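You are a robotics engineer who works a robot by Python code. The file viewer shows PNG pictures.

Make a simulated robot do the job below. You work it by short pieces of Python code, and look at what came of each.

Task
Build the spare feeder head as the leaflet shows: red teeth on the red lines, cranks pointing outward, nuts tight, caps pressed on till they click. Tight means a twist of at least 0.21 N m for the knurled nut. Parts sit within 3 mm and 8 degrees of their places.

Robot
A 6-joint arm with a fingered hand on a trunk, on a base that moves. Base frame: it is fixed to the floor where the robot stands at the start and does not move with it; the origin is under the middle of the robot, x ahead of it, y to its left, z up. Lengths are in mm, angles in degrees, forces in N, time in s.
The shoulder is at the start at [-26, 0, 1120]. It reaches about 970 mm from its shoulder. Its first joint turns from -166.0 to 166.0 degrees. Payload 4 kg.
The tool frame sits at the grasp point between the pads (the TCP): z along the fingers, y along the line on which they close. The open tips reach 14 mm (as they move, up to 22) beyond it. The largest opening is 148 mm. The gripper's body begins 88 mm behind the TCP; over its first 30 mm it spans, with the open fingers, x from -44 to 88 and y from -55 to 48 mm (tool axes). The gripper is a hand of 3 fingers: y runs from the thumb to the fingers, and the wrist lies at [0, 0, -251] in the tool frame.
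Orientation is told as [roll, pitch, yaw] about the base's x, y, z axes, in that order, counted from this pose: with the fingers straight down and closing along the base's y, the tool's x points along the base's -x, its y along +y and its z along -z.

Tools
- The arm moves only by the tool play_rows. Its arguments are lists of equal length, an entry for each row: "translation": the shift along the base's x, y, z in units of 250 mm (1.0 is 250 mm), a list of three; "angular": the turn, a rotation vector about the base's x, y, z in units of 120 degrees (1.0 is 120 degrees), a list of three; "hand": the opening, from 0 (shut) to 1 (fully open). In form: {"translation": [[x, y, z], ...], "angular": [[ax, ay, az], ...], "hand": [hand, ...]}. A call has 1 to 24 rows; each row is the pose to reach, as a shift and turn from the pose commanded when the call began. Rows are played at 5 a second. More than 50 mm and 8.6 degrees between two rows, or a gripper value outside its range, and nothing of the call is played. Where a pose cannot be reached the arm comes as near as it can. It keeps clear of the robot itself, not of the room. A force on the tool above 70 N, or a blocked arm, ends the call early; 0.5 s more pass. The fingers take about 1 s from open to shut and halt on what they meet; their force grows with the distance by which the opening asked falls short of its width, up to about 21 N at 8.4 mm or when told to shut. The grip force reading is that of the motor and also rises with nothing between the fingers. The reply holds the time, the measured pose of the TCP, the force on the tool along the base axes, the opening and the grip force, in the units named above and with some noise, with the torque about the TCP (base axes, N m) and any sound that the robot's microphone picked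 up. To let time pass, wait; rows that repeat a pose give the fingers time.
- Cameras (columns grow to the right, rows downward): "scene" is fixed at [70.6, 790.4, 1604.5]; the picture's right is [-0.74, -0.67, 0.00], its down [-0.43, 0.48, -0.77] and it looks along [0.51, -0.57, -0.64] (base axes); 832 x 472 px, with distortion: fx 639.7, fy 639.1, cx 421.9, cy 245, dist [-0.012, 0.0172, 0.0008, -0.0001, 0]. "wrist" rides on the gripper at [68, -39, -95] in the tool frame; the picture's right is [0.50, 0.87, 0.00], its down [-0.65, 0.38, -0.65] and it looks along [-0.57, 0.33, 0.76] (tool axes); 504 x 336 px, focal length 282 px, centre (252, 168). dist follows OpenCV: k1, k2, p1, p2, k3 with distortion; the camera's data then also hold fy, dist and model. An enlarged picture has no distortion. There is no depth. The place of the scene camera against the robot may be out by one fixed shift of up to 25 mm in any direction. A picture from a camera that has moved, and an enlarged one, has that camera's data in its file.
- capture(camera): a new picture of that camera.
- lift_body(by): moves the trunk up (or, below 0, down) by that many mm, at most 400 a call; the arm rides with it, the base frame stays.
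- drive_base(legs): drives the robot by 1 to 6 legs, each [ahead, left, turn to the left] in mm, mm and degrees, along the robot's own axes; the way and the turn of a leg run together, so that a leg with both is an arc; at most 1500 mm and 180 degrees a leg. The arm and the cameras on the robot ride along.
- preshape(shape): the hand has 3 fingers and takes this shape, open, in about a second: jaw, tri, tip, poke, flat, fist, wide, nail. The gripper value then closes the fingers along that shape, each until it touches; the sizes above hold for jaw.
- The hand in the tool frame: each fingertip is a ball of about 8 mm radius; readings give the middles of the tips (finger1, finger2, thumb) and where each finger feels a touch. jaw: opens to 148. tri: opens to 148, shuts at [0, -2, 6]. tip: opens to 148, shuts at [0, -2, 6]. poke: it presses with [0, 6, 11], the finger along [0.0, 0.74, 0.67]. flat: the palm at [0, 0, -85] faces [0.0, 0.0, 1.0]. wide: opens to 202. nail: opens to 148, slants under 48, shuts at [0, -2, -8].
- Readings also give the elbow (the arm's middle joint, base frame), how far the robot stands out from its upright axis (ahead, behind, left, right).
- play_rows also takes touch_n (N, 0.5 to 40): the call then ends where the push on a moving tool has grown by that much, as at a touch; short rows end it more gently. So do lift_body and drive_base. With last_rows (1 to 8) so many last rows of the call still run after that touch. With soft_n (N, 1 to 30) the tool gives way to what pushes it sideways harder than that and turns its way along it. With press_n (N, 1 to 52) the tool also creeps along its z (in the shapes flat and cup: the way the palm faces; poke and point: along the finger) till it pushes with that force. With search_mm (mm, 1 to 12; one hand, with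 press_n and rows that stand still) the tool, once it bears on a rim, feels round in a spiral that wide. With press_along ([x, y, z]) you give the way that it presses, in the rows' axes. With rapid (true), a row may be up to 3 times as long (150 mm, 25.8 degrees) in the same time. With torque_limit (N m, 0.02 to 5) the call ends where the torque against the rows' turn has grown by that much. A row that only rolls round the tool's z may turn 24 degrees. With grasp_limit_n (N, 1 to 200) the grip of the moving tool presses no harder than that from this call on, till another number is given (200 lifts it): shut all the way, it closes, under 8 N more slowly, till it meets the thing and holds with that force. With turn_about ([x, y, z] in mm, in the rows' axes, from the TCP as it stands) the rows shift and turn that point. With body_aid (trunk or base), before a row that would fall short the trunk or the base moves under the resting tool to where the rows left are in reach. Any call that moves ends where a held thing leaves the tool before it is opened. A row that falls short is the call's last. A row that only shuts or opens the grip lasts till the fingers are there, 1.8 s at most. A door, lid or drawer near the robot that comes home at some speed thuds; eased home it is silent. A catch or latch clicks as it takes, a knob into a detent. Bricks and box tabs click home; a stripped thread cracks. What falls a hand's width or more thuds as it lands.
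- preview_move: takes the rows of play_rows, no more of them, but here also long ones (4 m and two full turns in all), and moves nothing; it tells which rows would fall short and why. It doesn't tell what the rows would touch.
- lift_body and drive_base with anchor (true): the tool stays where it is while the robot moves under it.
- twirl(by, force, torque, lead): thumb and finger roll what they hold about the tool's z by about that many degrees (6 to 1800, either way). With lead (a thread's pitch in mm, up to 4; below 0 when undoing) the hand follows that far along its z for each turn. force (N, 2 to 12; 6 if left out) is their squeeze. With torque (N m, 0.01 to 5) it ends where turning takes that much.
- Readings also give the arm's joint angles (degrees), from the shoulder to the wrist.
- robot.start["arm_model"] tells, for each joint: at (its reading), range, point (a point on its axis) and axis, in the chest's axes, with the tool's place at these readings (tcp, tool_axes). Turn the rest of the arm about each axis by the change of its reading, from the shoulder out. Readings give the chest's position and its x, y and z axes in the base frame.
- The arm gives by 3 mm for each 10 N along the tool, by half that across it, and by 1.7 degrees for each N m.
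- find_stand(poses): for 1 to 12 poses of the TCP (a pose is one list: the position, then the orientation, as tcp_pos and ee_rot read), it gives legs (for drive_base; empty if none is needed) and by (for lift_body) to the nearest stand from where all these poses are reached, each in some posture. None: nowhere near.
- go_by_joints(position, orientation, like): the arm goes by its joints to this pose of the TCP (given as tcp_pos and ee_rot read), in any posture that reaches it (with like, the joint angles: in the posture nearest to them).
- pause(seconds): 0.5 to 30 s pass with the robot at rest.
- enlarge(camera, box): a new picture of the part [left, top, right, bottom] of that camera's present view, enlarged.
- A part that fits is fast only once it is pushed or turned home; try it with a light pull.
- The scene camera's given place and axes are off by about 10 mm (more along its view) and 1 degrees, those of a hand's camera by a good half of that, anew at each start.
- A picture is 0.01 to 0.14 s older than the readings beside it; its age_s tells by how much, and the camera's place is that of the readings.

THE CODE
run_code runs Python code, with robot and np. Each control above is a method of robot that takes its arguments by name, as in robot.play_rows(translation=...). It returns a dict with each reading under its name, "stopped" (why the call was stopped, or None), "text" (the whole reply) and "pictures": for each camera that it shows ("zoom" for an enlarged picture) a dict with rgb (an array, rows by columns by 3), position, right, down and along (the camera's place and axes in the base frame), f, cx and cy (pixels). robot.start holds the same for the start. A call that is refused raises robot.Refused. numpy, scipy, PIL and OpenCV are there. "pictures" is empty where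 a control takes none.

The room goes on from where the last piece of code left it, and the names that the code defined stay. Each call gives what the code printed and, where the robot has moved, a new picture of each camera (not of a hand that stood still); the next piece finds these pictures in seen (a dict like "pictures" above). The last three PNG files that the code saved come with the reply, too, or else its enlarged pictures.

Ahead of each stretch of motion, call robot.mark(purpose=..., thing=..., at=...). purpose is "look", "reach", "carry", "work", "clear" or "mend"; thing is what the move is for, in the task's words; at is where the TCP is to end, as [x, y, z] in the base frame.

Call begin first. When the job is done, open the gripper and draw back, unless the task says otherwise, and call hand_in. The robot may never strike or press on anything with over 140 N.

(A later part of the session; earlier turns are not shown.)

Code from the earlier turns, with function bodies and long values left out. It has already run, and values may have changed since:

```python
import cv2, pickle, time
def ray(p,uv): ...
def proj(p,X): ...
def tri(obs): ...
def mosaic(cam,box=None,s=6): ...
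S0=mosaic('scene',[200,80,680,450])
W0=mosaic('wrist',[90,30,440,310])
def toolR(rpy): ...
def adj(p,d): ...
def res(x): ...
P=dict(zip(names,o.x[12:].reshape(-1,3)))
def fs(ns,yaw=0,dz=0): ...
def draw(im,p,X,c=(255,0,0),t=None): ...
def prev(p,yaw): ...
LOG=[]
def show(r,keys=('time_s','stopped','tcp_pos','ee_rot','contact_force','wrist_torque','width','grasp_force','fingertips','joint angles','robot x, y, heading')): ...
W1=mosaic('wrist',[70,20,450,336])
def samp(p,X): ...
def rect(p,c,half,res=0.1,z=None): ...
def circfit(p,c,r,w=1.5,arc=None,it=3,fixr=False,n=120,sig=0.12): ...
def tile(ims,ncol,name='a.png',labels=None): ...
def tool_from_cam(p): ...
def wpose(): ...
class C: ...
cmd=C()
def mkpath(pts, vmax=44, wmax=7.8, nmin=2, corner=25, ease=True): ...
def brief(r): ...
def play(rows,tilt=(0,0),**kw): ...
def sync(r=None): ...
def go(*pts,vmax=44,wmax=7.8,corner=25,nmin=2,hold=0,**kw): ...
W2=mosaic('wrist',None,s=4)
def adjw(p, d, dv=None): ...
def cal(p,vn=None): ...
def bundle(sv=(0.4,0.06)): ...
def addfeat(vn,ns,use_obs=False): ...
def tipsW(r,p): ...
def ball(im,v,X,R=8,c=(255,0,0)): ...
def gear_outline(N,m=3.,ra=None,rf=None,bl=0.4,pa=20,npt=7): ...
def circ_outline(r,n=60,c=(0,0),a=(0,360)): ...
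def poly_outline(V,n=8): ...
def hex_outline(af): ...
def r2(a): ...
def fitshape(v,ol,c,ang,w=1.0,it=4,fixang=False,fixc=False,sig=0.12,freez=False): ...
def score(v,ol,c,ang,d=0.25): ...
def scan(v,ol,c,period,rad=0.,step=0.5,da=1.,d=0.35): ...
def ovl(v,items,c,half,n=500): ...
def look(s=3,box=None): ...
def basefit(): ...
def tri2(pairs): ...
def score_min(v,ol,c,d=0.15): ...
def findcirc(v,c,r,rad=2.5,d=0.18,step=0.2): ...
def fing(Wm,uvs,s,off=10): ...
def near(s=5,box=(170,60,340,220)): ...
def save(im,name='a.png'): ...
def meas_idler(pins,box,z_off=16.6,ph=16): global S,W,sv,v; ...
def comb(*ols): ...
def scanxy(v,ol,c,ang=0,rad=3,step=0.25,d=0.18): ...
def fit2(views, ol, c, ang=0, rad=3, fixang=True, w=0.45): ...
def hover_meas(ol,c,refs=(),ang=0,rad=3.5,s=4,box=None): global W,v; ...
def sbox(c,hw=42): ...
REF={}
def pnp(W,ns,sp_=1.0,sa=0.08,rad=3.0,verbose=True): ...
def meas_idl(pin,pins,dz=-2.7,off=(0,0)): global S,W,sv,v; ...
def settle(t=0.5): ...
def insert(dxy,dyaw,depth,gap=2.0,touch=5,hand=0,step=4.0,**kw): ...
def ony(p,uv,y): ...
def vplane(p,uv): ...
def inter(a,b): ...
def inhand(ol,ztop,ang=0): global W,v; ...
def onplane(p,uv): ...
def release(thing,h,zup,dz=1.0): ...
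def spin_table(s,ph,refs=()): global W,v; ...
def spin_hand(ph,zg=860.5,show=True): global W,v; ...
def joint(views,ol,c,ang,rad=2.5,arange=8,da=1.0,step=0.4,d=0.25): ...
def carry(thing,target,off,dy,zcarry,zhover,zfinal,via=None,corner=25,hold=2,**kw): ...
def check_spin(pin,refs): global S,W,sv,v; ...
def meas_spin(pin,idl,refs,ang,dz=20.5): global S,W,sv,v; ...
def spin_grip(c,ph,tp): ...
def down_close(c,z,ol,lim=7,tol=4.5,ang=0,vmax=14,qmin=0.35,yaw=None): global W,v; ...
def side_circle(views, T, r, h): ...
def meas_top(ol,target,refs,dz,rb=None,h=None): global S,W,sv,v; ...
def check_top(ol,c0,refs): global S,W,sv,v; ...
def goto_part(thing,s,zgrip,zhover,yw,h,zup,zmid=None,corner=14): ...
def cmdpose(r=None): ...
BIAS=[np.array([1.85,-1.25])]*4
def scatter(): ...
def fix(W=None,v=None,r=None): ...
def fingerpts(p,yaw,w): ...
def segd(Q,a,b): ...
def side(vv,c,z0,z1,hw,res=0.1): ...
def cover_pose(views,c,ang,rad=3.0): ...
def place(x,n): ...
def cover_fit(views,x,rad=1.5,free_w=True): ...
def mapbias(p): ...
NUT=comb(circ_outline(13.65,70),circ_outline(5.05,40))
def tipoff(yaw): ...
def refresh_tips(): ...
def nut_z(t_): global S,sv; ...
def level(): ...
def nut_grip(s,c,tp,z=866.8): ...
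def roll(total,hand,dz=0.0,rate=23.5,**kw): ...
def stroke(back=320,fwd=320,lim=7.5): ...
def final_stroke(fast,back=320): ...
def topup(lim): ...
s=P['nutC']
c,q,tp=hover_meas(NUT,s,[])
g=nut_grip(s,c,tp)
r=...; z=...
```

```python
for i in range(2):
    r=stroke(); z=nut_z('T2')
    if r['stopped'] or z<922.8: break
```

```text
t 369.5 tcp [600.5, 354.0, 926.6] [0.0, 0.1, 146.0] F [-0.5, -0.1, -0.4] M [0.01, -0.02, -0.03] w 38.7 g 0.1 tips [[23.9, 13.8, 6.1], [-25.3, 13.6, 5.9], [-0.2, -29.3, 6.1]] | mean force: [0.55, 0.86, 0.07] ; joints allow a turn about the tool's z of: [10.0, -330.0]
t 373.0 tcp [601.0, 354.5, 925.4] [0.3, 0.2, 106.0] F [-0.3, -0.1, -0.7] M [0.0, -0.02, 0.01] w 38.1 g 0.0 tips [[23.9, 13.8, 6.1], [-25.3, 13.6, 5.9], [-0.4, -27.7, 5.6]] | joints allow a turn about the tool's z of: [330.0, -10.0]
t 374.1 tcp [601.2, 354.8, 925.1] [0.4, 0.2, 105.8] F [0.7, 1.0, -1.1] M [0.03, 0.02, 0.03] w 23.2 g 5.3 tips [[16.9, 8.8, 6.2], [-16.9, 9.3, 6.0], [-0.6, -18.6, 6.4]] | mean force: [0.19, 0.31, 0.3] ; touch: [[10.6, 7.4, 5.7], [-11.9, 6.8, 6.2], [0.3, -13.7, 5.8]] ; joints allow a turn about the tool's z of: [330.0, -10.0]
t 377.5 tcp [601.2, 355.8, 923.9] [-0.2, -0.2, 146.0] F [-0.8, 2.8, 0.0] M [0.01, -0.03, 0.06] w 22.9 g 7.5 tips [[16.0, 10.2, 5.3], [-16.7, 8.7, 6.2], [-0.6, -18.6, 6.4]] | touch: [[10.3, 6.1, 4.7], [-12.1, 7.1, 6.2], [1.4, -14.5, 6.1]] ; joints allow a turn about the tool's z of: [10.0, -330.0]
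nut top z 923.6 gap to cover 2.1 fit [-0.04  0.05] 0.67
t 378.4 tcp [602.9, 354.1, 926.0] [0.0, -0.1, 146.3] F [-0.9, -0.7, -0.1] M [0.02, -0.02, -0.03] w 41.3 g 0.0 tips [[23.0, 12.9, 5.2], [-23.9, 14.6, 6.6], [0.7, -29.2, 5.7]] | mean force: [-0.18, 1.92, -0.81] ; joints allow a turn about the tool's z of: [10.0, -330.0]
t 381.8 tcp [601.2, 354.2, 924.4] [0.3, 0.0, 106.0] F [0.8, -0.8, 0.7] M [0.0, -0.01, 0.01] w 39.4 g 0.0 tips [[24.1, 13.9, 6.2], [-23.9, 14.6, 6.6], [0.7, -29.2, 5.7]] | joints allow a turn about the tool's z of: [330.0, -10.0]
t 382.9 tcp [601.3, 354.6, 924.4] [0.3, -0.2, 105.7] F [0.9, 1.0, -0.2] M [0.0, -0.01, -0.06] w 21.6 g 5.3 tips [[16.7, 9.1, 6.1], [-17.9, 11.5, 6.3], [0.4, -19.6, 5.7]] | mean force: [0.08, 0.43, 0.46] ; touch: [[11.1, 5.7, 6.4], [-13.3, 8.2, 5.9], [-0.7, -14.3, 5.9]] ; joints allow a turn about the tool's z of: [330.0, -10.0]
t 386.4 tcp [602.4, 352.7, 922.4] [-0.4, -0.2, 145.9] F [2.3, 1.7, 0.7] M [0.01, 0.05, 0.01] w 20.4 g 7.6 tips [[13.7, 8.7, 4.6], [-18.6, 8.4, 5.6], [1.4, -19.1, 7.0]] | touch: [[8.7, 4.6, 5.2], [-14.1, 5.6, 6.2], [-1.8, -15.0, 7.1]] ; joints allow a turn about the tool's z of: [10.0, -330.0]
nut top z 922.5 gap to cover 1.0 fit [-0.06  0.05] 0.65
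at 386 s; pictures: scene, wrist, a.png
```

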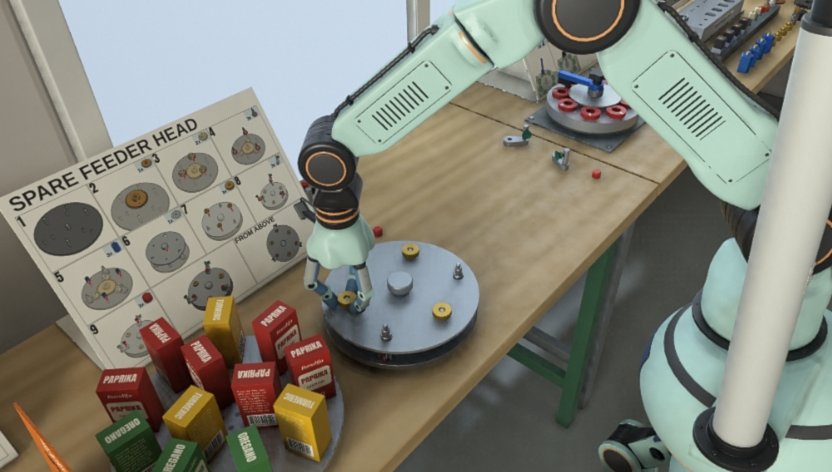

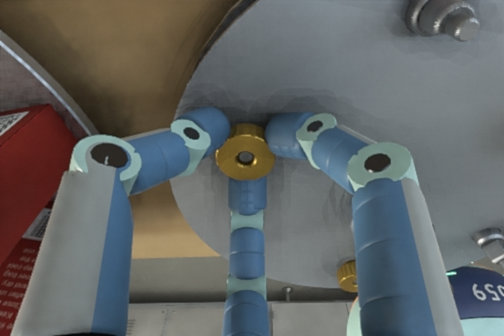

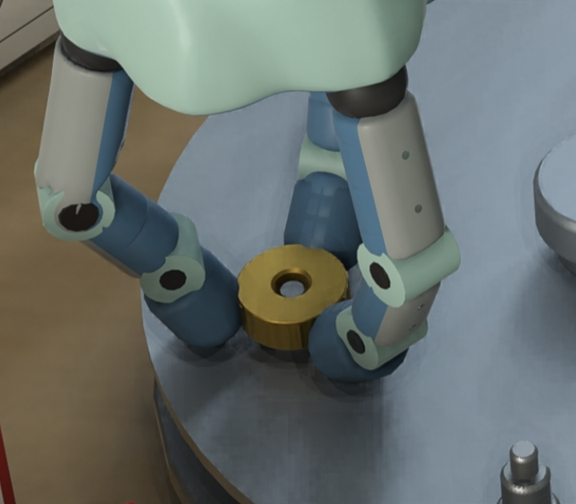

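```python
print(cmd.p,cmd.yaw)
r=final_stroke(198); z=nut_z('T2'); print(r['wrist_torque'])
```

```text
[602.4  355.38 923.2 ] -214.10194874065664
t 387.5 tcp [601.4, 352.9, 923.6] [-0.2, -0.3, 146.1] F [-0.2, 0.8, -0.4] M [0.0, -0.01, 0.01] w 40.7 g 0.1 tips [[23.8, 13.9, 6.0], [-25.4, 13.4, 5.9], [0.2, -28.6, 5.9]] | mean force: [0.69, 0.48, 0.49] ; joints allow a turn about the tool's z of: [10.0, -330.0]
t 390.9 tcp [601.4, 354.3, 923.7] [0.4, -0.5, 105.9] F [0.1, 0.4, 0.0] M [-0.02, -0.03, -0.02] w 39.8 g 0.0 tips [[23.8, 13.9, 6.0], [-24.3, 14.1, 5.7], [0.2, -28.1, 6.3]] | joints allow a turn about the tool's z of: [330.0, -10.0]
t 392.0 tcp [601.3, 354.5, 923.4] [0.3, -0.4, 105.7] F [-0.4, 0.0, 0.7] M [0.01, -0.02, 0.0] w 21.3 g 12.8 tips [[15.7, 9.1, 6.2], [-18.4, 9.8, 6.0], [-0.7, -17.9, 5.7]] | mean force: [-0.23, 0.15, 0.28] ; touch: [[10.2, 6.3, 5.7], [-12.9, 7.6, 5.6], [-0.8, -12.8, 6.0]] ; joints allow a turn about the tool's z of: [330.0, -10.0]
t 396.7 tcp [603.4, 355.5, 921.1] [-0.1, -0.1, -163.6] F [2.6, 1.4, -0.8] M [0.0, 0.03, 0.09] w 20.9 g 17.7 tips [[11.9, 8.1, 3.6], [-16.3, 7.2, 5.0], [0.6, -18.2, 5.5]] | touch: [[9.4, 5.7, 4.5], [-14.5, 4.9, 5.3], [-1.1, -15.3, 5.3]] ; joints allow a turn about the tool's z of: [60.0, -280.0] ; stopped in row 20: the torque grew by the amount asked; the commanded pose is now the measured one
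turned 269.49805125934336
nut top z 921.6 gap to cover 0.1 fit [-0.04  0.05] 0.59
[0.0, 0.03, 0.09]
at 397 s; pictures: scene, wrist, a.png
```

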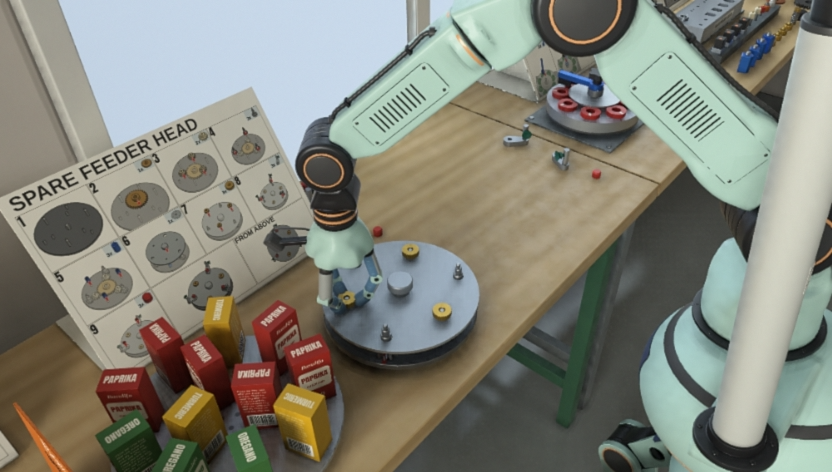

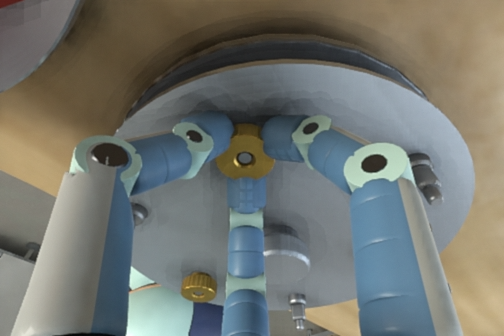

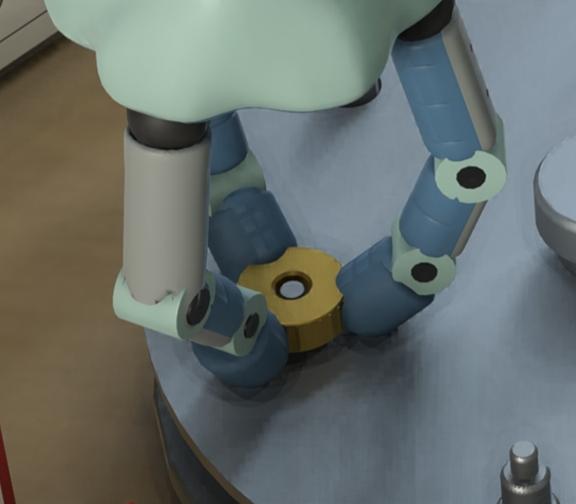

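```python
r=topup(0.18); z=nut_z('T2'); print(r['wrist_torque'])
```

```text
t 399.9 tcp [602.1, 355.1, 922.0] [-0.1, 0.2, 180.0] F [-0.4, -0.6, 0.1] M [-0.05, 0.03, 0.29] w 21.0 g 21.7 tips [[13.3, 6.5, 5.0], [-15.0, 9.1, 4.8], [0.6, -16.8, 5.5]] | touch: [[10.3, 5.8, 5.8], [-13.1, 6.3, 5.0], [0.0, -14.3, 5.1]] ; joints allow a turn about the tool's z of: [40.0, -300.0] ; stopped in row 8: the torque grew by the amount asked; the commanded pose is now the measured one
turned 16.399999999999977
nut top z 921.5 gap to cover 0.0 fit [ 0.02 -0.01] 0.58
[-0.05, 0.03, 0.29]
at 400 s; pictures: scene, wrist, a.png
```

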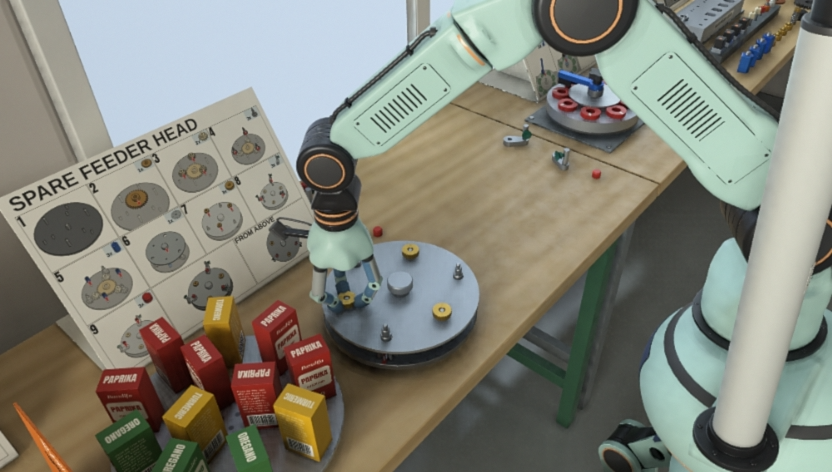

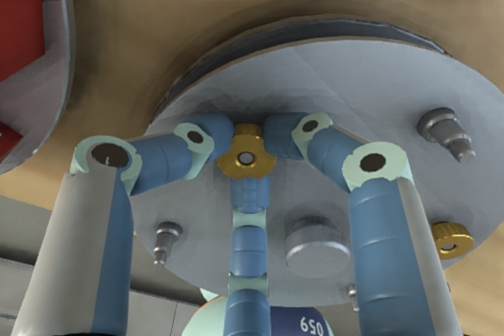

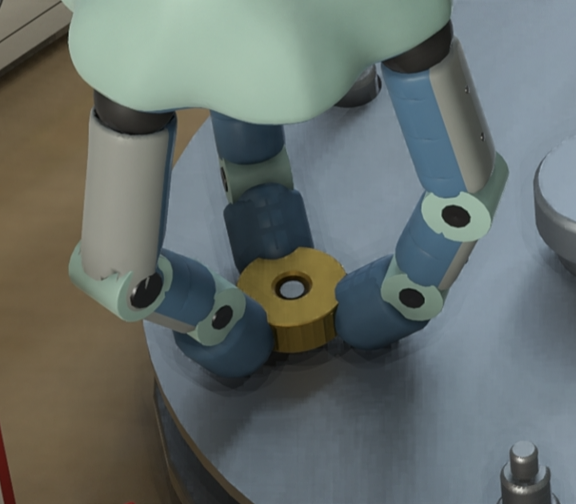

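```python
c=robot.capture(camera='wrist'); print([k for k in c.keys()], c.get('wrist_torque'))
views={'S0':cal(S0),'W0':cal(W0,'W0'),'W1':cal(W1,'W1'),'W2':cal(W2,'W2')}
for k,vv in views.items(): print(k,np.round(vv['position']),vv['rgb'].shape)
S=mosaic('scene',[480,100,620,200]); views['Snow']=cal(S)
ims=[];lab=[]
for nm,c0 in (('A',[602,-270,862.3]),('B',[725,-272,862.3]),('C',[875,185,862.3])):
    for k,vv in views.items():
        uv=proj(vv,c0); h,w=vv['rgb'].shape[:2]
        if 0<uv[0]<w and 0<uv[1]<h:
            d=np.linalg.norm(np.array(c0)-vv['position']); hw=int(55*vv['f']/d)
            u0,v0=int(uv[0]),int(uv[1]); im=vv['rgb'][max(0,v0-hw):v0+hw,max(0,u0-hw):u0+hw]
            ims.append(cv2.resize(im,(380,380),interpolation=cv2.INTER_CUBIC)); lab.append(nm+' '+k)
tile(ims,4,'a.png',lab)
```

```text
['stopped', 'text', 'taken', 'pictures'] None
S0 [  60.  784. 1601.] (2220, 2880, 3)
W0 [ 276. -260. 1278.] (1680, 2100, 3)
W1 [ 425. -212. 1278.] (1896, 2280, 3)
W2 [ 439.  -17. 1045.] (1344, 2016, 3)
at 400 s; pictures: a.png
```

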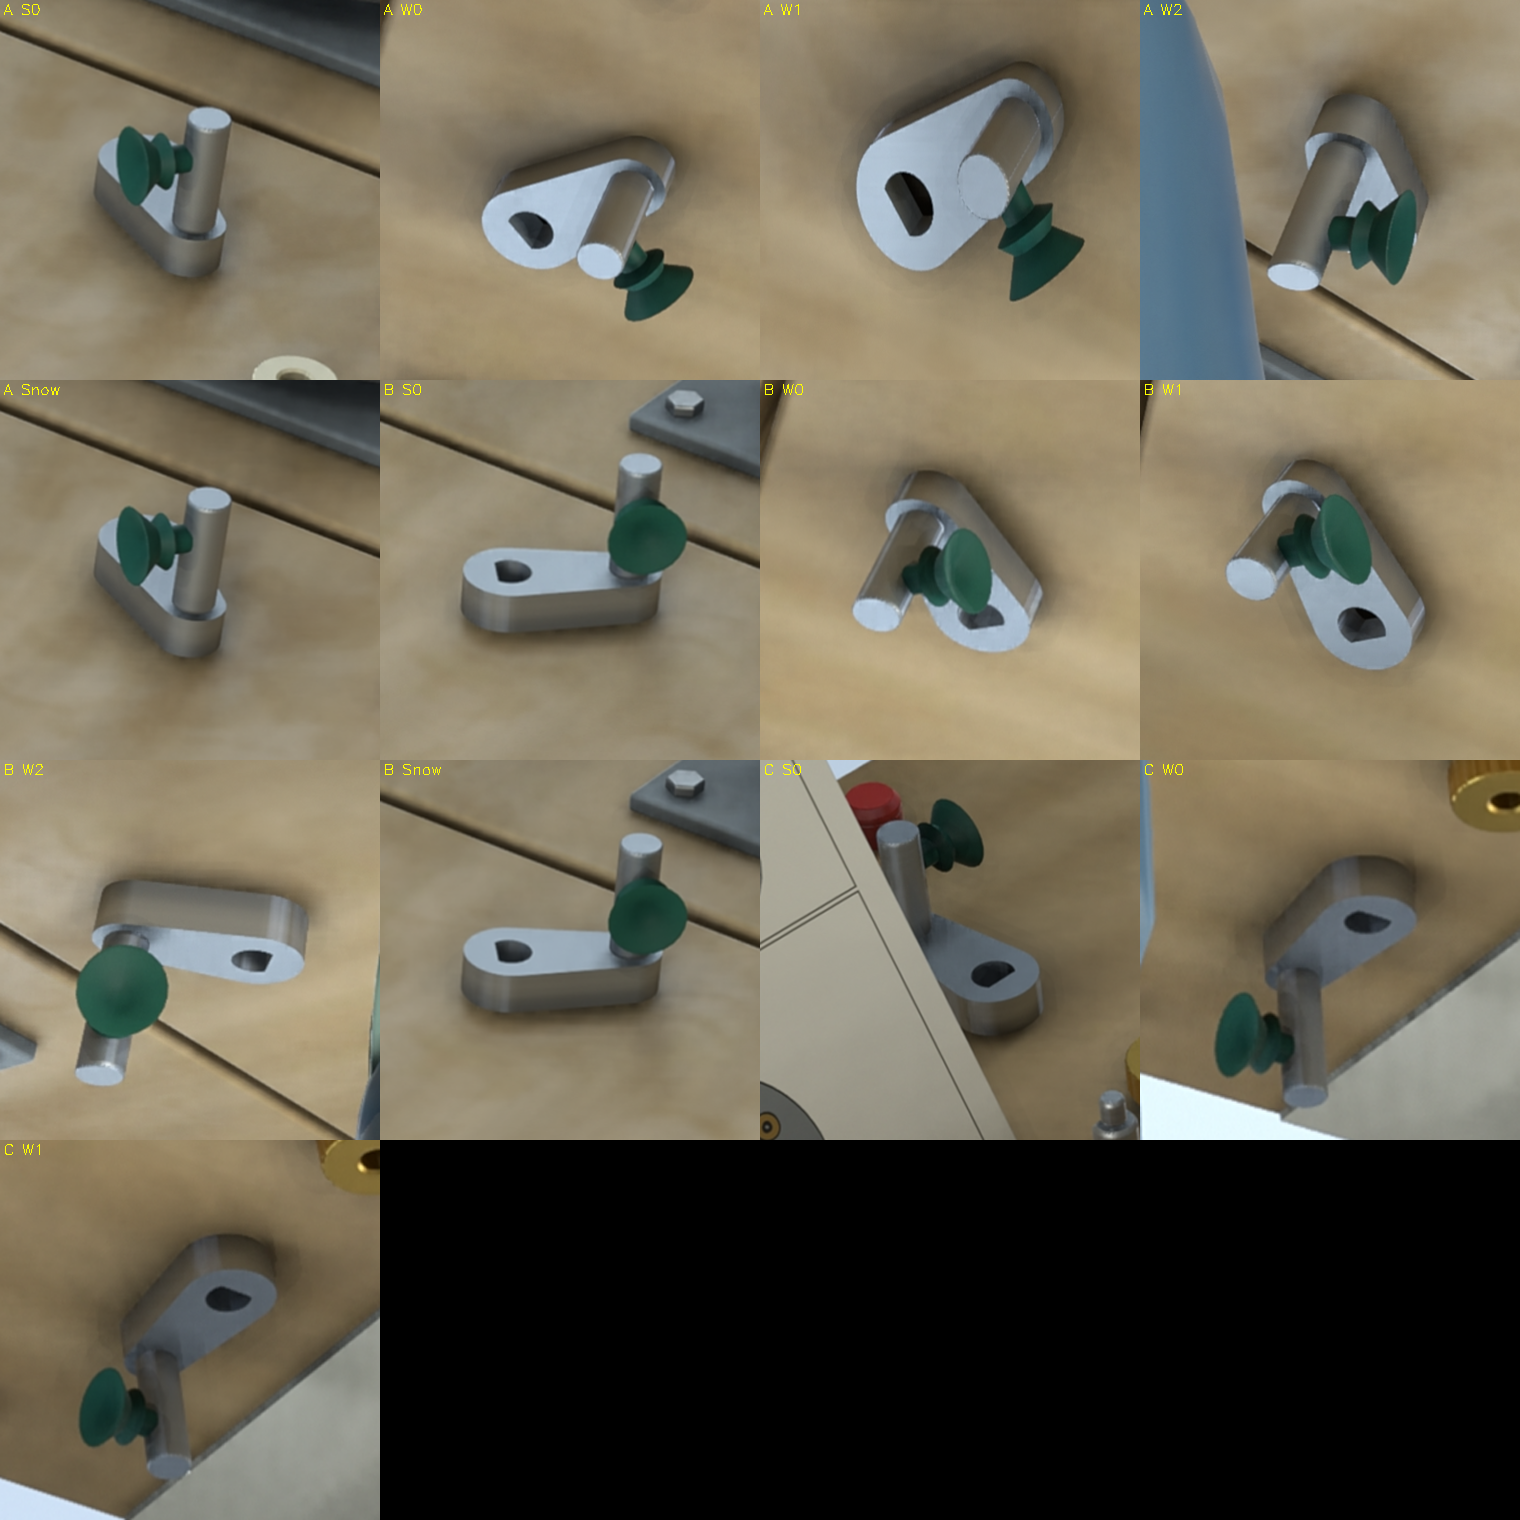

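```python
ims=[];lab=[]
def grid(im,c,half,res,step=10):
    im=np.ascontiguousarray(im); n=im.shape[0]
    for x in np.arange(np.ceil((c[0]-half)/step)*step,c[0]+half,step):
        u=int((x-c[0])/res+n/2); cv2.line(im,(u,0),(u,8),(255,0,0)); cv2.putText(im,str(int(x)),(u-12,20),0,0.35,(255,0,0))
    for y in np.arange(np.ceil((c[1]-half)/step)*step,c[1]+half,step):
        u=int(-(y-c[1])/res+n/2); cv2.line(im,(0,u),(8,u),(255,0,0)); cv2.putText(im,str(int(y)),(10,u+4),0,0.35,(255,0,0))
    return im
for nm,c0,ks in (('A',[603,-268,862.5],['W0','W1','S0']),('B',[725,-272,862.5],['W1','W2','S0']),('C',[875,185,862.5],['W0','W1','S0'])):
    for k in ks:
        ims.append(grid(rect(views[k],np.array(c0),35,0.15),c0,35,0.15)); lab.append('')
tile(ims,3,'a.png')
```

```text
at 400 s; pictures: a.png
```

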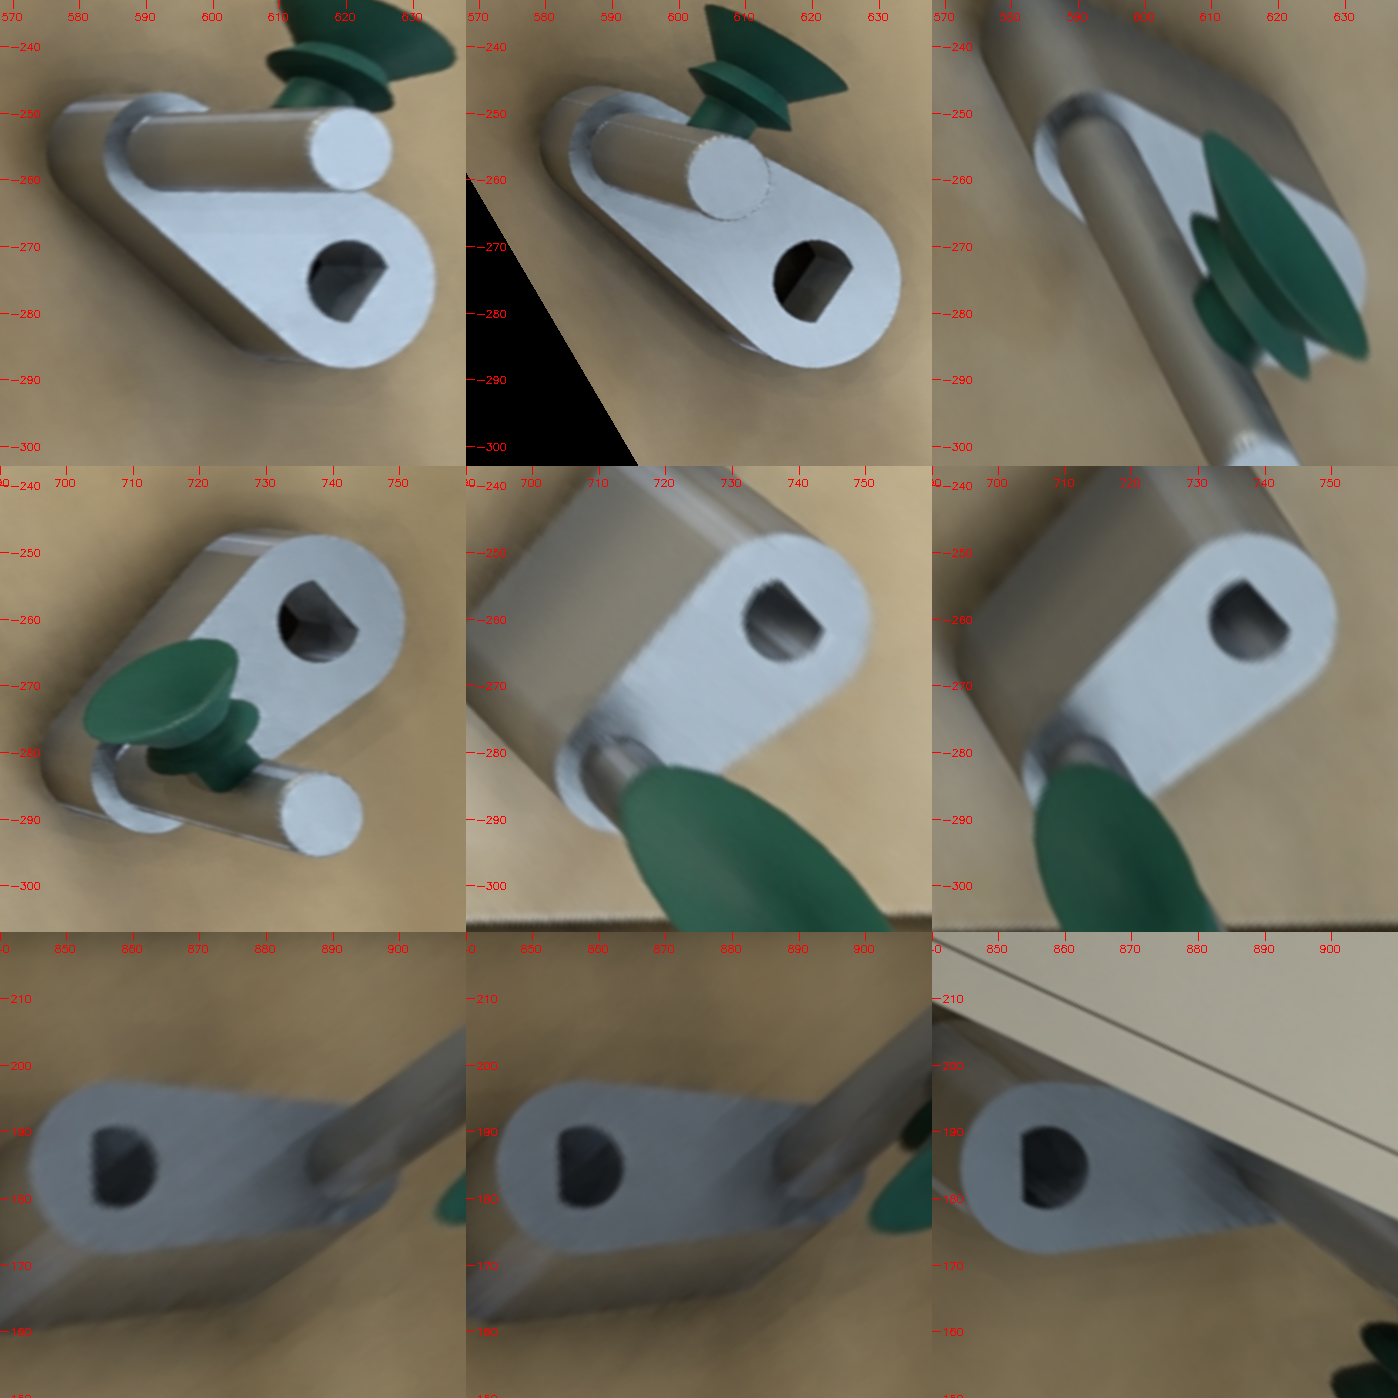

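```python
def crank_ol(R1=13.,R2=9.,L=34.,small=True,xmax=None):
    b=np.degrees(np.arcsin((R1-R2)/L)); a0=90-b
    big=circ_outline(R1,40,a=(a0+3,360-a0)); ols=[big]
    for s in (1,-1):
        n=np.array([np.cos(np.radians(a0)),s*np.sin(np.radians(a0))]); t=np.linspace(0.03,0.97,24)[:,None]
        ols.append(((1-t)*(R1*n)+t*(np.array([L,0])+R2*n),np.tile(n,(24,1))))
    if small: ols.append(circ_outline(R2,20,c=(L,0),a=(-a0+3,a0)))
    return comb(*ols)
def d_ol(r=6.2,f=3.8,sgn=-1):
    a=np.degrees(np.arccos(-f/r)); c=circ_outline(r,30,a=(-a+8,a)); h=np.sqrt(r*r-f*f)-0.6
    fl=(np.stack([np.full(12,-f),np.linspace(-h,h,12)],1),np.tile([-1.,0],(12,1))); o=comb(c,fl); return o[0],sgn*o[1]
CRO=crank_ol(); CR0={'A':([620.3,-275.2,862.5],145.,['W0','W1']),'B':([737.7,-260.3,862.5],222.,['W1','W2','S0']),'C':([857.6,184.6,862.5],0.8,['W0','W1','S0'])}
ims=[]
for nm,(c0,a0,ks) in CR0.items():
    for k in ks:
        f_=fitshape(views[k],CRO,np.array(c0),a0,w=0.8,sig=0.1); 
        cb=circfit(views[k],f_[0],13,w=0.6,arc=(f_[1]+90,f_[1]+270)); ch=circfit(views[k],f_[0],6.2,w=0.6,arc=(f_[1]-115,f_[1]+115))
        fl=d_ol(); fl=(fl[0][-12:],fl[1][-12:]); g=fitshape(views[k],fl,f_[0],f_[1],w=0.7,fixc=True)
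        print(nm,k,f_[0],np.round(f_[1:4],2),'big',cb[0][:2],round(cb[1],2),'hole',ch[0][:2],round(ch[1],2),'flat',round(3.8-g[3],2),round(g[1],1))
        if k=='W1': ims.append(ovl(views[k],[(CRO,f_[0],f_[1]),(d_ol(),f_[0],f_[1])],f_[0]+[*(r2(f_[1])@[14,0]),0],30,460))
# cup: views in the crank's frame
def plane(vv,o,e1,e2,r1,r2_,res=0.1):
    a=np.arange(r1[0],r1[1],res); b=np.arange(r2_[1],r2_[0],-res); X=np.array(o)+a[None,:,None]*np.array(e1)+b[:,None,None]*np.array(e2); im=np.ascontiguousarray(samp(vv,X).astype(np.uint8))
    for x in np.arange(np.ceil(r1[0]/5)*5,r1[1],5): u=int((x-r1[0])/res); cv2.line(im,(u,0),(u,8),(255,0,0)); cv2.putText(im,str(int(x)),(u-8,20),0,0.35,(255,0,0))
    for y in np.arange(np.ceil(r2_[0]/5)*5,r2_[1],5): u=int((r2_[1]-y)/res); cv2.line(im,(0,u),(8,u),(255,0,0)); cv2.putText(im,str(int(y)),(10,u+4),0,0.35,(255,0,0))
    return im
for nm,k in (('B','W2'),('B','S0'),('B','W1')):
    c0,a0,_=CR0[nm]; ex=np.r_[r2(a0)@[1,0],0]; ey=np.r_[r2(a0)@[0,1],0]
    ims.append(plane(views[k],np.array([c0[0],c0[1],0])-22*ey,ex,[0,0,1],(11,57),(860,906)))
tile(ims,3)
```

```text
A W0 [ 620.31 -275.28  862.5 ] [145.18   0.75  -0.01] big [ 620.29 -275.2 ] 13.05 hole [ 620.37 -275.27] 6.17 flat 3.66 145.3
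A W1 [ 620.26 -275.24  862.5 ] [145.2    0.83  -0.01] big [ 620.27 -275.25] 12.99 hole [ 620.33 -275.27] 6.18 flat 3.71 145.1
B W1 [ 737.83 -260.33  862.5 ] [222.3    0.73  -0.05] big [ 737.75 -260.38] 13.0 hole [ 737.87 -260.38] 6.18 flat 3.65 221.9
B W2 [ 737.75 -260.25  862.5 ] [221.89   0.81  -0.04] big [ 737.68 -260.29] 13.03 hole [ 737.78 -260.32] 6.16 flat 3.66 222.1
B S0 [ 737.72 -260.23  862.5 ] [222.32   0.73   0.04] big [ 737.64 -260.31] 13.11 hole [ 737.78 -260.24] 6.16 flat 3.74 221.9
C W0 [857.38 184.6  862.5 ] [ 0.96  0.72 -0.02] big [857.56 184.56] 13.08 hole [857.58 184.72] 6.07 flat 3.41 2.7
C W1 [857.57 184.67 862.5 ] [0.92 0.72 0.01] big [857.65 184.69] 13.03 hole [857.6  184.71] 6.12 flat 3.63 0.8
C S0 [857.27 184.57 862.5 ] [ 1.18  0.69 -0.06] big [857.25 184.58] 12.93 hole [857.26 184.57] 6.17 flat 3.67 1.4
at 400 s; pictures: a.png
```

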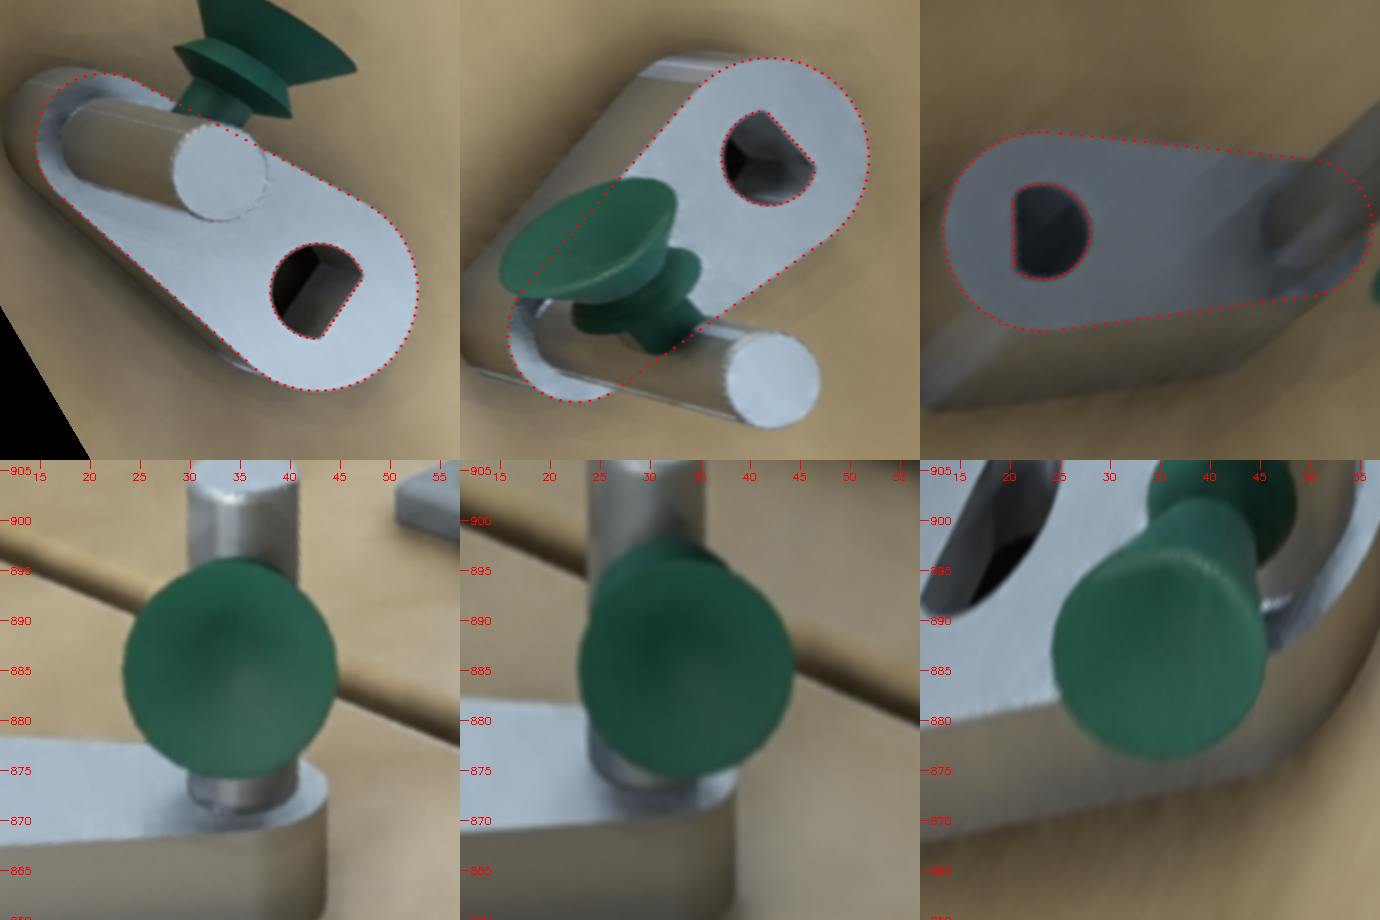

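```python
CRD=d_ol(6.17,3.67); CRALL=comb(CRO,CRD)
P['crA']=np.array([620.3,-275.26,862.5]); P['crB']=np.array([737.77,-260.3,862.5]); P['crC']=np.array([857.5,184.65,862.5]); CRA={'A':145.2,'B':222.1,'C':1.0}
W=look(6,[100,60,504,320]); v=pnp(W,['knobT','nut1','S2','S3','rim']); S=mosaic('scene',[360,230,490,360]); sv=cal(S)
ims=[]
for n in ('S2','S3'): ims.append(side(v,P[n],900,945,18,0.1))
for n in ('S1','S3'): ims.append(side(sv,P[n],900,945,18,0.1))
L=mosaic('scene',[170,160,330,330],s=5)
ims.append(cv2.resize(L['rgb'][0:270,380:650],(360,360))); ims.append(cv2.resize(L['rgb'][290:560,440:710],(360,360)));  ims.append(cv2.resize(L['rgb'][490:760,70:340],(360,360)))
tile(ims,4)
```

```text
pnp ['knobT', 'nut1', 'rim'] [ 1.48 -2.86 -1.07  0.01  0.02  0.06] res [0.1  0.02 0.54]
tan elev 0.7974136860366465
tan elev 0.5329846293301451
tan elev 0.899581676625918
tan elev 1.0827559788738306
at 400 s; pictures: a.png
```

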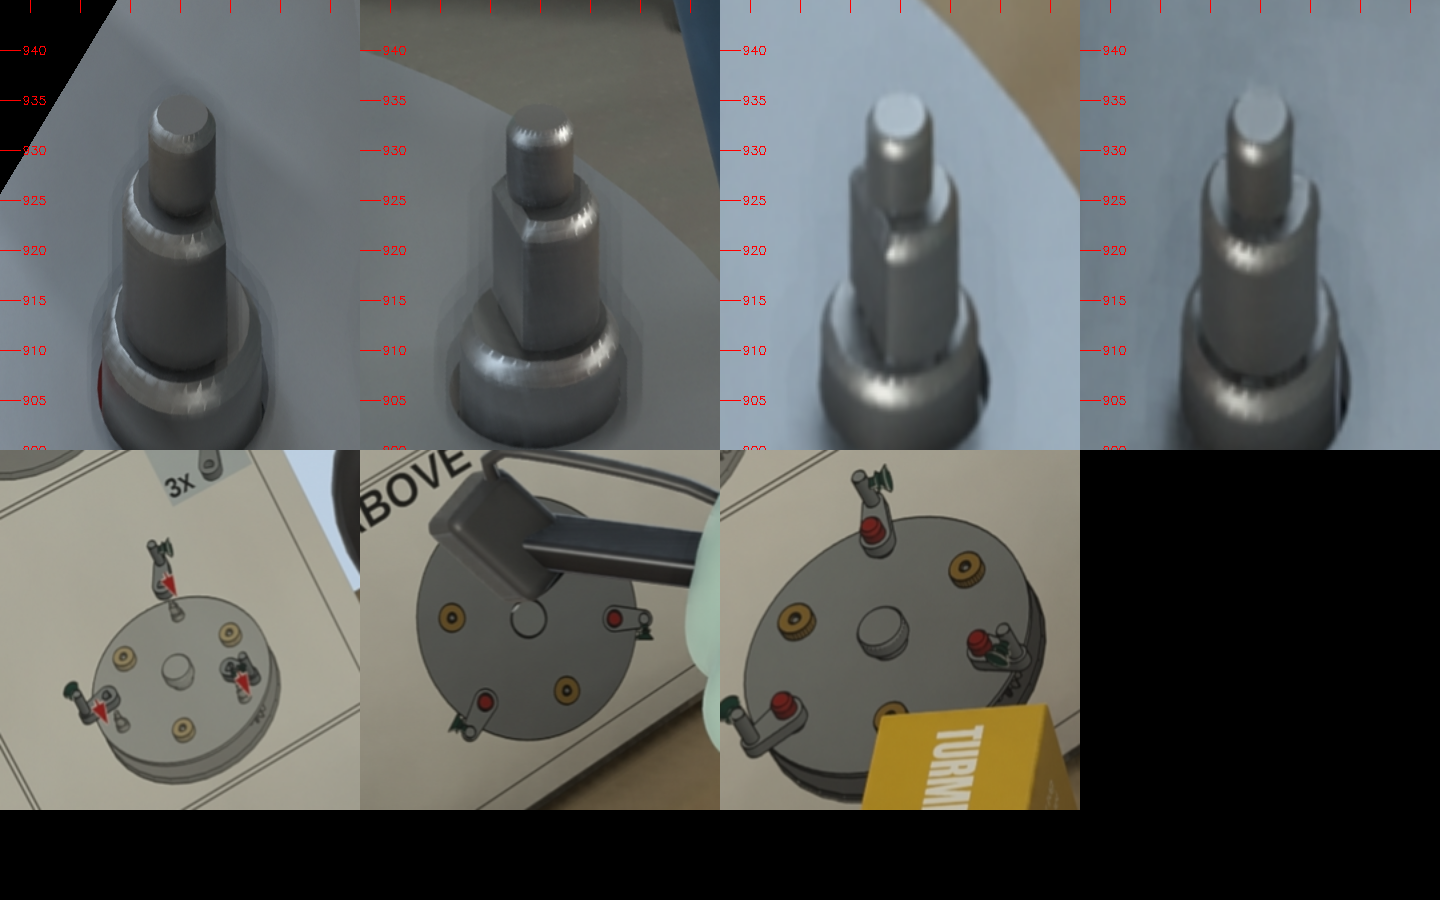

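```python
def crank_meas(v,c,ang,rad=3.5,ar=5,ol=None):
    ol=ol or CRALL; best=(-1,)
    for a in np.arange(ang-ar,ang+ar+0.1,1.25):
        cc,s_=scanxy(v,ol,np.array(c,float),a,rad,0.3,0.2)
        if s_>best[0]: best=(s_,cc,a)
    return fitshape(v,ol,best[1],best[2],w=0.5,sig=0.08)
cmd.p=cmdpose(); cmd.p=cmd.p+mapbias(cmd.p); print(cmd.p,cmd.yaw)
release('third knurled nut',0.32,965); print(cmd.p,cmd.yaw)
yB=CRA['B']-7+30-360
r=goto_part('crank',P['crB'],866.5,915,yB,0.32,965)
W=look(4); v=cal(W); f_=crank_meas(v,P['crB'],CRA['B']); tp,e=tool_from_cam(W); print(f_,tp,e,cmd.p)
save(ovl(v,[(CRALL,f_[0],f_[1])],f_[0],50,600))
```

```text
[603.85 353.73 921.3 ] -179.99999999999997
t 401.0 tcp [602.1, 355.1, 922.3] [-0.2, 0.0, 179.4] F [0.2, -0.5, -0.4] M [-0.02, 0.0, 0.0] w 47.7 g 0.0 tips [[27.4, 15.9, 5.0], [-28.3, 16.2, 5.5], [-0.1, -31.0, 6.5]] | mean force: [-0.04, -0.03, -0.07] ; joints allow a turn about the tool's z of: [40.0, -300.0]
[604.1  353.81 920.8 ] -180.60308688814004
t 405.0 tcp [734.9, -261.3, 918.2] [-0.1, 0.1, -115.0] F [0.5, 0.2, -0.1] M [0.0, -0.01, 0.01] w 48.3 g 0.1 tips [[27.4, 15.9, 5.0], [-28.3, 16.2, 5.5], [-0.1, -31.0, 6.5]] | joints allow a turn about the tool's z of: [170.0, -160.0]
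(array([ 738.74, -259.72,  862.5 ]), np.float64(222.08125692171103), np.float64(0.82), np.float64(-0.032841152329528826), np.float64(1.00000026147385)) [ 735.   -260.4   918.05] [  -0.07    0.17 -115.02] [ 737.77 -260.3   915.  ]
at 405 s; pictures: scene, wrist, a.png
```

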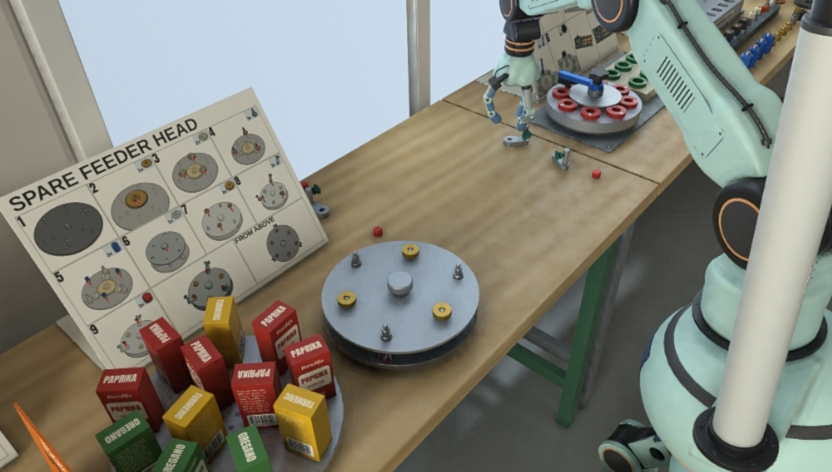

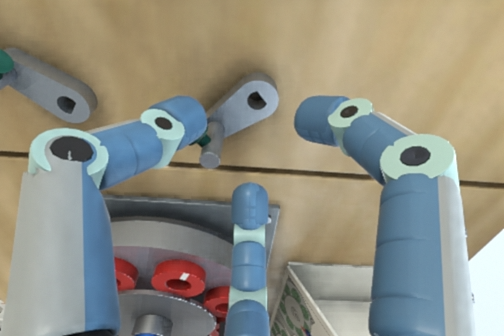

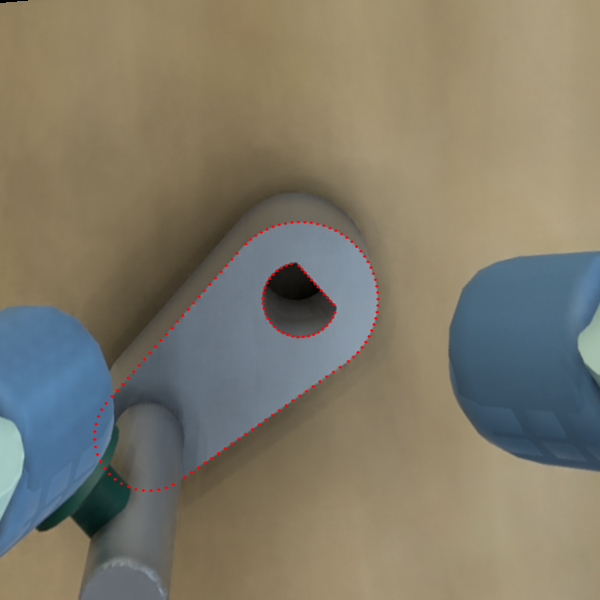

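```python
print(cmdpose(), mapbias(cmd.p), cmd.p, LOG[-1]['tcp_pos'])
print(robot.preview_move(translation=[[0,0,0]],angular=[[0,0,0]],hand=[cmd.hand])['text'])
print(np.round(BIAS,2))
save(cv2.resize(W['rgb'],(504,336)))
```

```text
[ 736.08 -258.69  915.6 ] [-0.29  1.17 -0.6 ] [ 737.77 -260.3   915.  ] [734.9, -261.3, 918.2]
every row is in reach
fingertips at the last pose, as now bent (base frame): [[762.0, -241.0, 910.0], [739.0, -291.0, 910.0], [708.0, -246.0, 910.0]]
[[ 1.85 -1.25]
 [ 1.85 -1.25]
 [ 1.85 -1.25]
 [ 1.85 -1.25]
 [ 2.36 -2.72]
 [-0.73 -1.25]
 [ 2.81  0.65]
 [ 0.62 -3.29]
 [ 1.58 -1.5 ]]
at 405 s; pictures: scene, wrist, a.png
```

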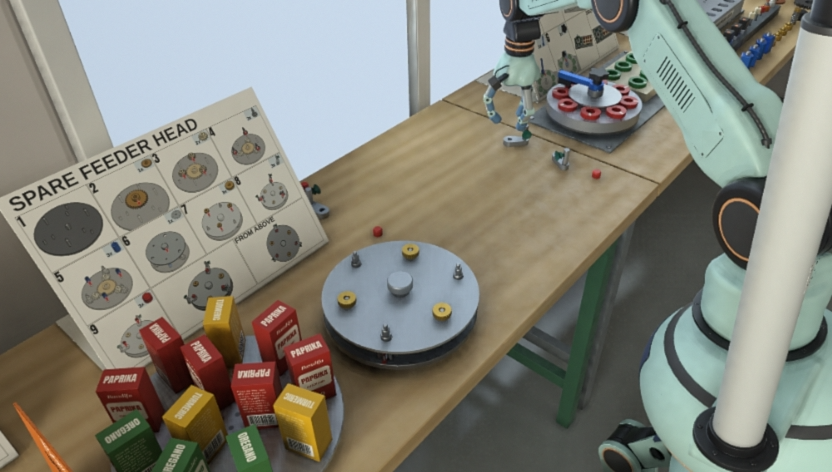

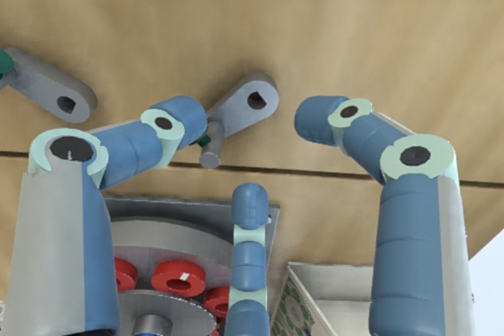

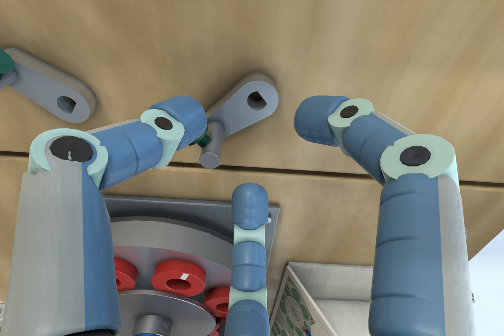

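```python
def crank_look(ang,z=862.5,rad=4.5,ar=5):
    global W,v
    W=look(5,[150,60,370,230]); v=cal(W); tp,e=tool_from_cam(W); f_=crank_meas(v,[tp[0],tp[1],z],ang,rad,ar)
    print('tool',tp,e,'hole-tool',(f_[0]-tp),'in crank frame',r2(-f_[1])@(f_[0]-tp)[:2],'ang',round(f_[1],2),'q',round(f_[2],2),'off',round(f_[3],2))
    tile([cv2.resize(W['rgb'],(647,500)),ovl(v,[(CRALL,f_[0],f_[1])],f_[0]+[*(r2(f_[1])@[10,0]),0],35,500)],2); return f_,tp,e
p=cmd.p+[3.0,-0.8,-48.6]
r=go((p[0],p[1],905,cmd.yaw,cmd.hand),(*p,cmd.yaw,cmd.hand),vmax=14,corner=5,hold=1)
f_,tp,e=crank_look(CRA['B'])
```

```text
t 406.5 tcp [739.5, -260.4, 868.9] [0.0, 0.1, -115.0] F [0.6, -0.3, 0.7] M [0.02, 0.03, 0.01] w 48.3 g 0.0 tips [[27.4, 15.9, 5.0], [-28.3, 16.2, 5.5], [-0.1, -31.0, 6.5]] | joints allow a turn about the tool's z of: [170.0, -170.0]
tool [ 739.29 -260.6   867.87] [   0.09    0.25 -115.02] hole-tool [-0.91  0.06 -5.37] in crank frame [ 0.64 -0.65] ang 222.01 q 0.73 off -0.09
at 407 s; pictures: scene, wrist, a.png
```

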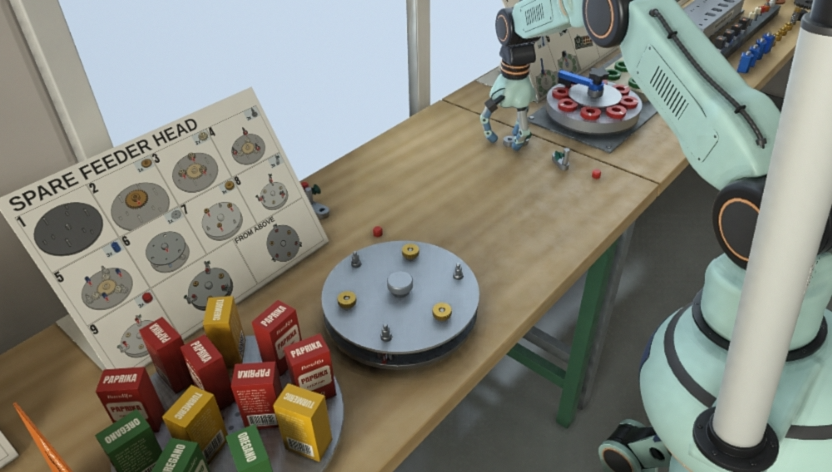

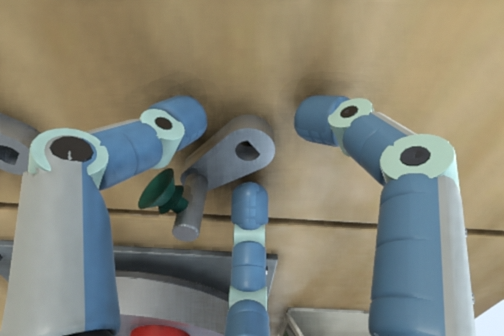

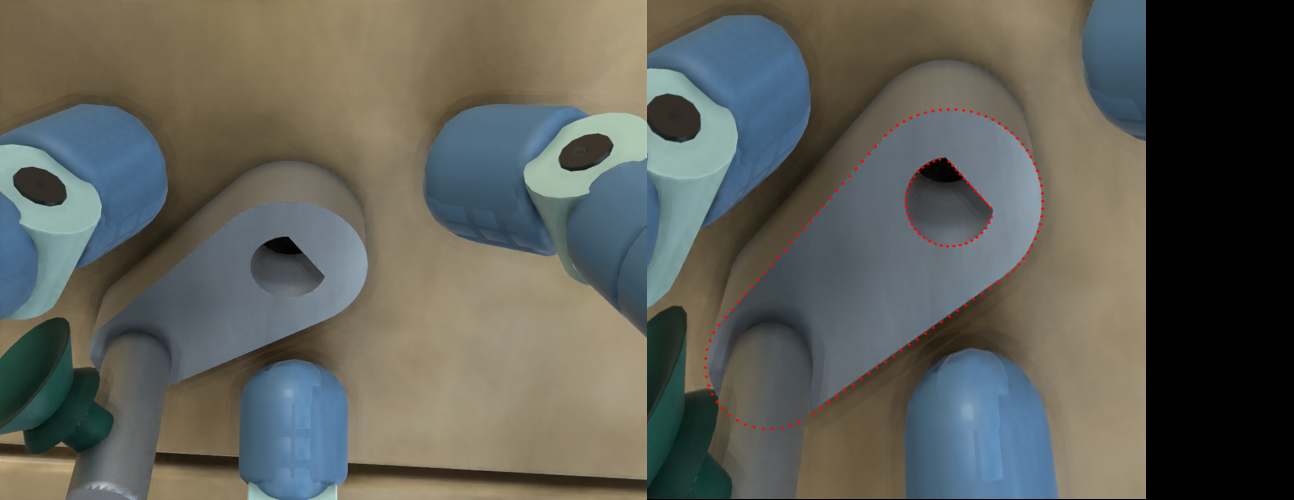

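```python
g=fitshape(v,CRALL,f_[0],f_[1],w=0.4,sig=0.08,freez=True); H=v['position'][2]-862.5; print('scale',g[4],'dz',H*(1/g[4]-1),g[3])
p=cmd.p+[0,0,-2.0]
r=play([(*p,cmd.yaw,cmd.hand),(*p,cmd.yaw,0.0)],grasp_limit_n=7)
f_,tp,e=crank_look(CRA['B'],ar=10)
g=fitshape(v,CRALL,f_[0],f_[1],w=0.4,sig=0.08,freez=True); H=v['position'][2]-862.5; print('scale',g[4],'dz',H*(1/g[4]-1),g[3])
```

```text
scale 0.9960191399334389 dz 0.42920432351426513 -0.0695740700496111
t 408.2 tcp [738.6, -260.1, 865.7] [0.0, 0.1, -115.0] F [0.0, 0.2, 1.0] M [0.0, 0.03, 0.0] w 23.9 g 5.0 tips [[14.1, 9.1, 6.2], [-17.7, 10.2, 6.4], [0.1, -21.0, 6.0]] | touch: [[8.3, 6.0, 6.4], [-15.2, 6.2, 5.8], [-1.6, -14.8, 5.9]] ; joints allow a turn about the tool's z of: [170.0, -170.0]
tool [ 738.49 -260.4   867.36] [  -0.08    0.24 -115.05] hole-tool [-2.4  -1.81 -4.86] in crank frame [ 3.01 -0.13] ang 219.48 q 0.43 off 0.04
scale 1.0131963545131863 dz -1.3934996778672568 -0.07851619100722264
at 408 s; pictures: scene, wrist, a.png
```

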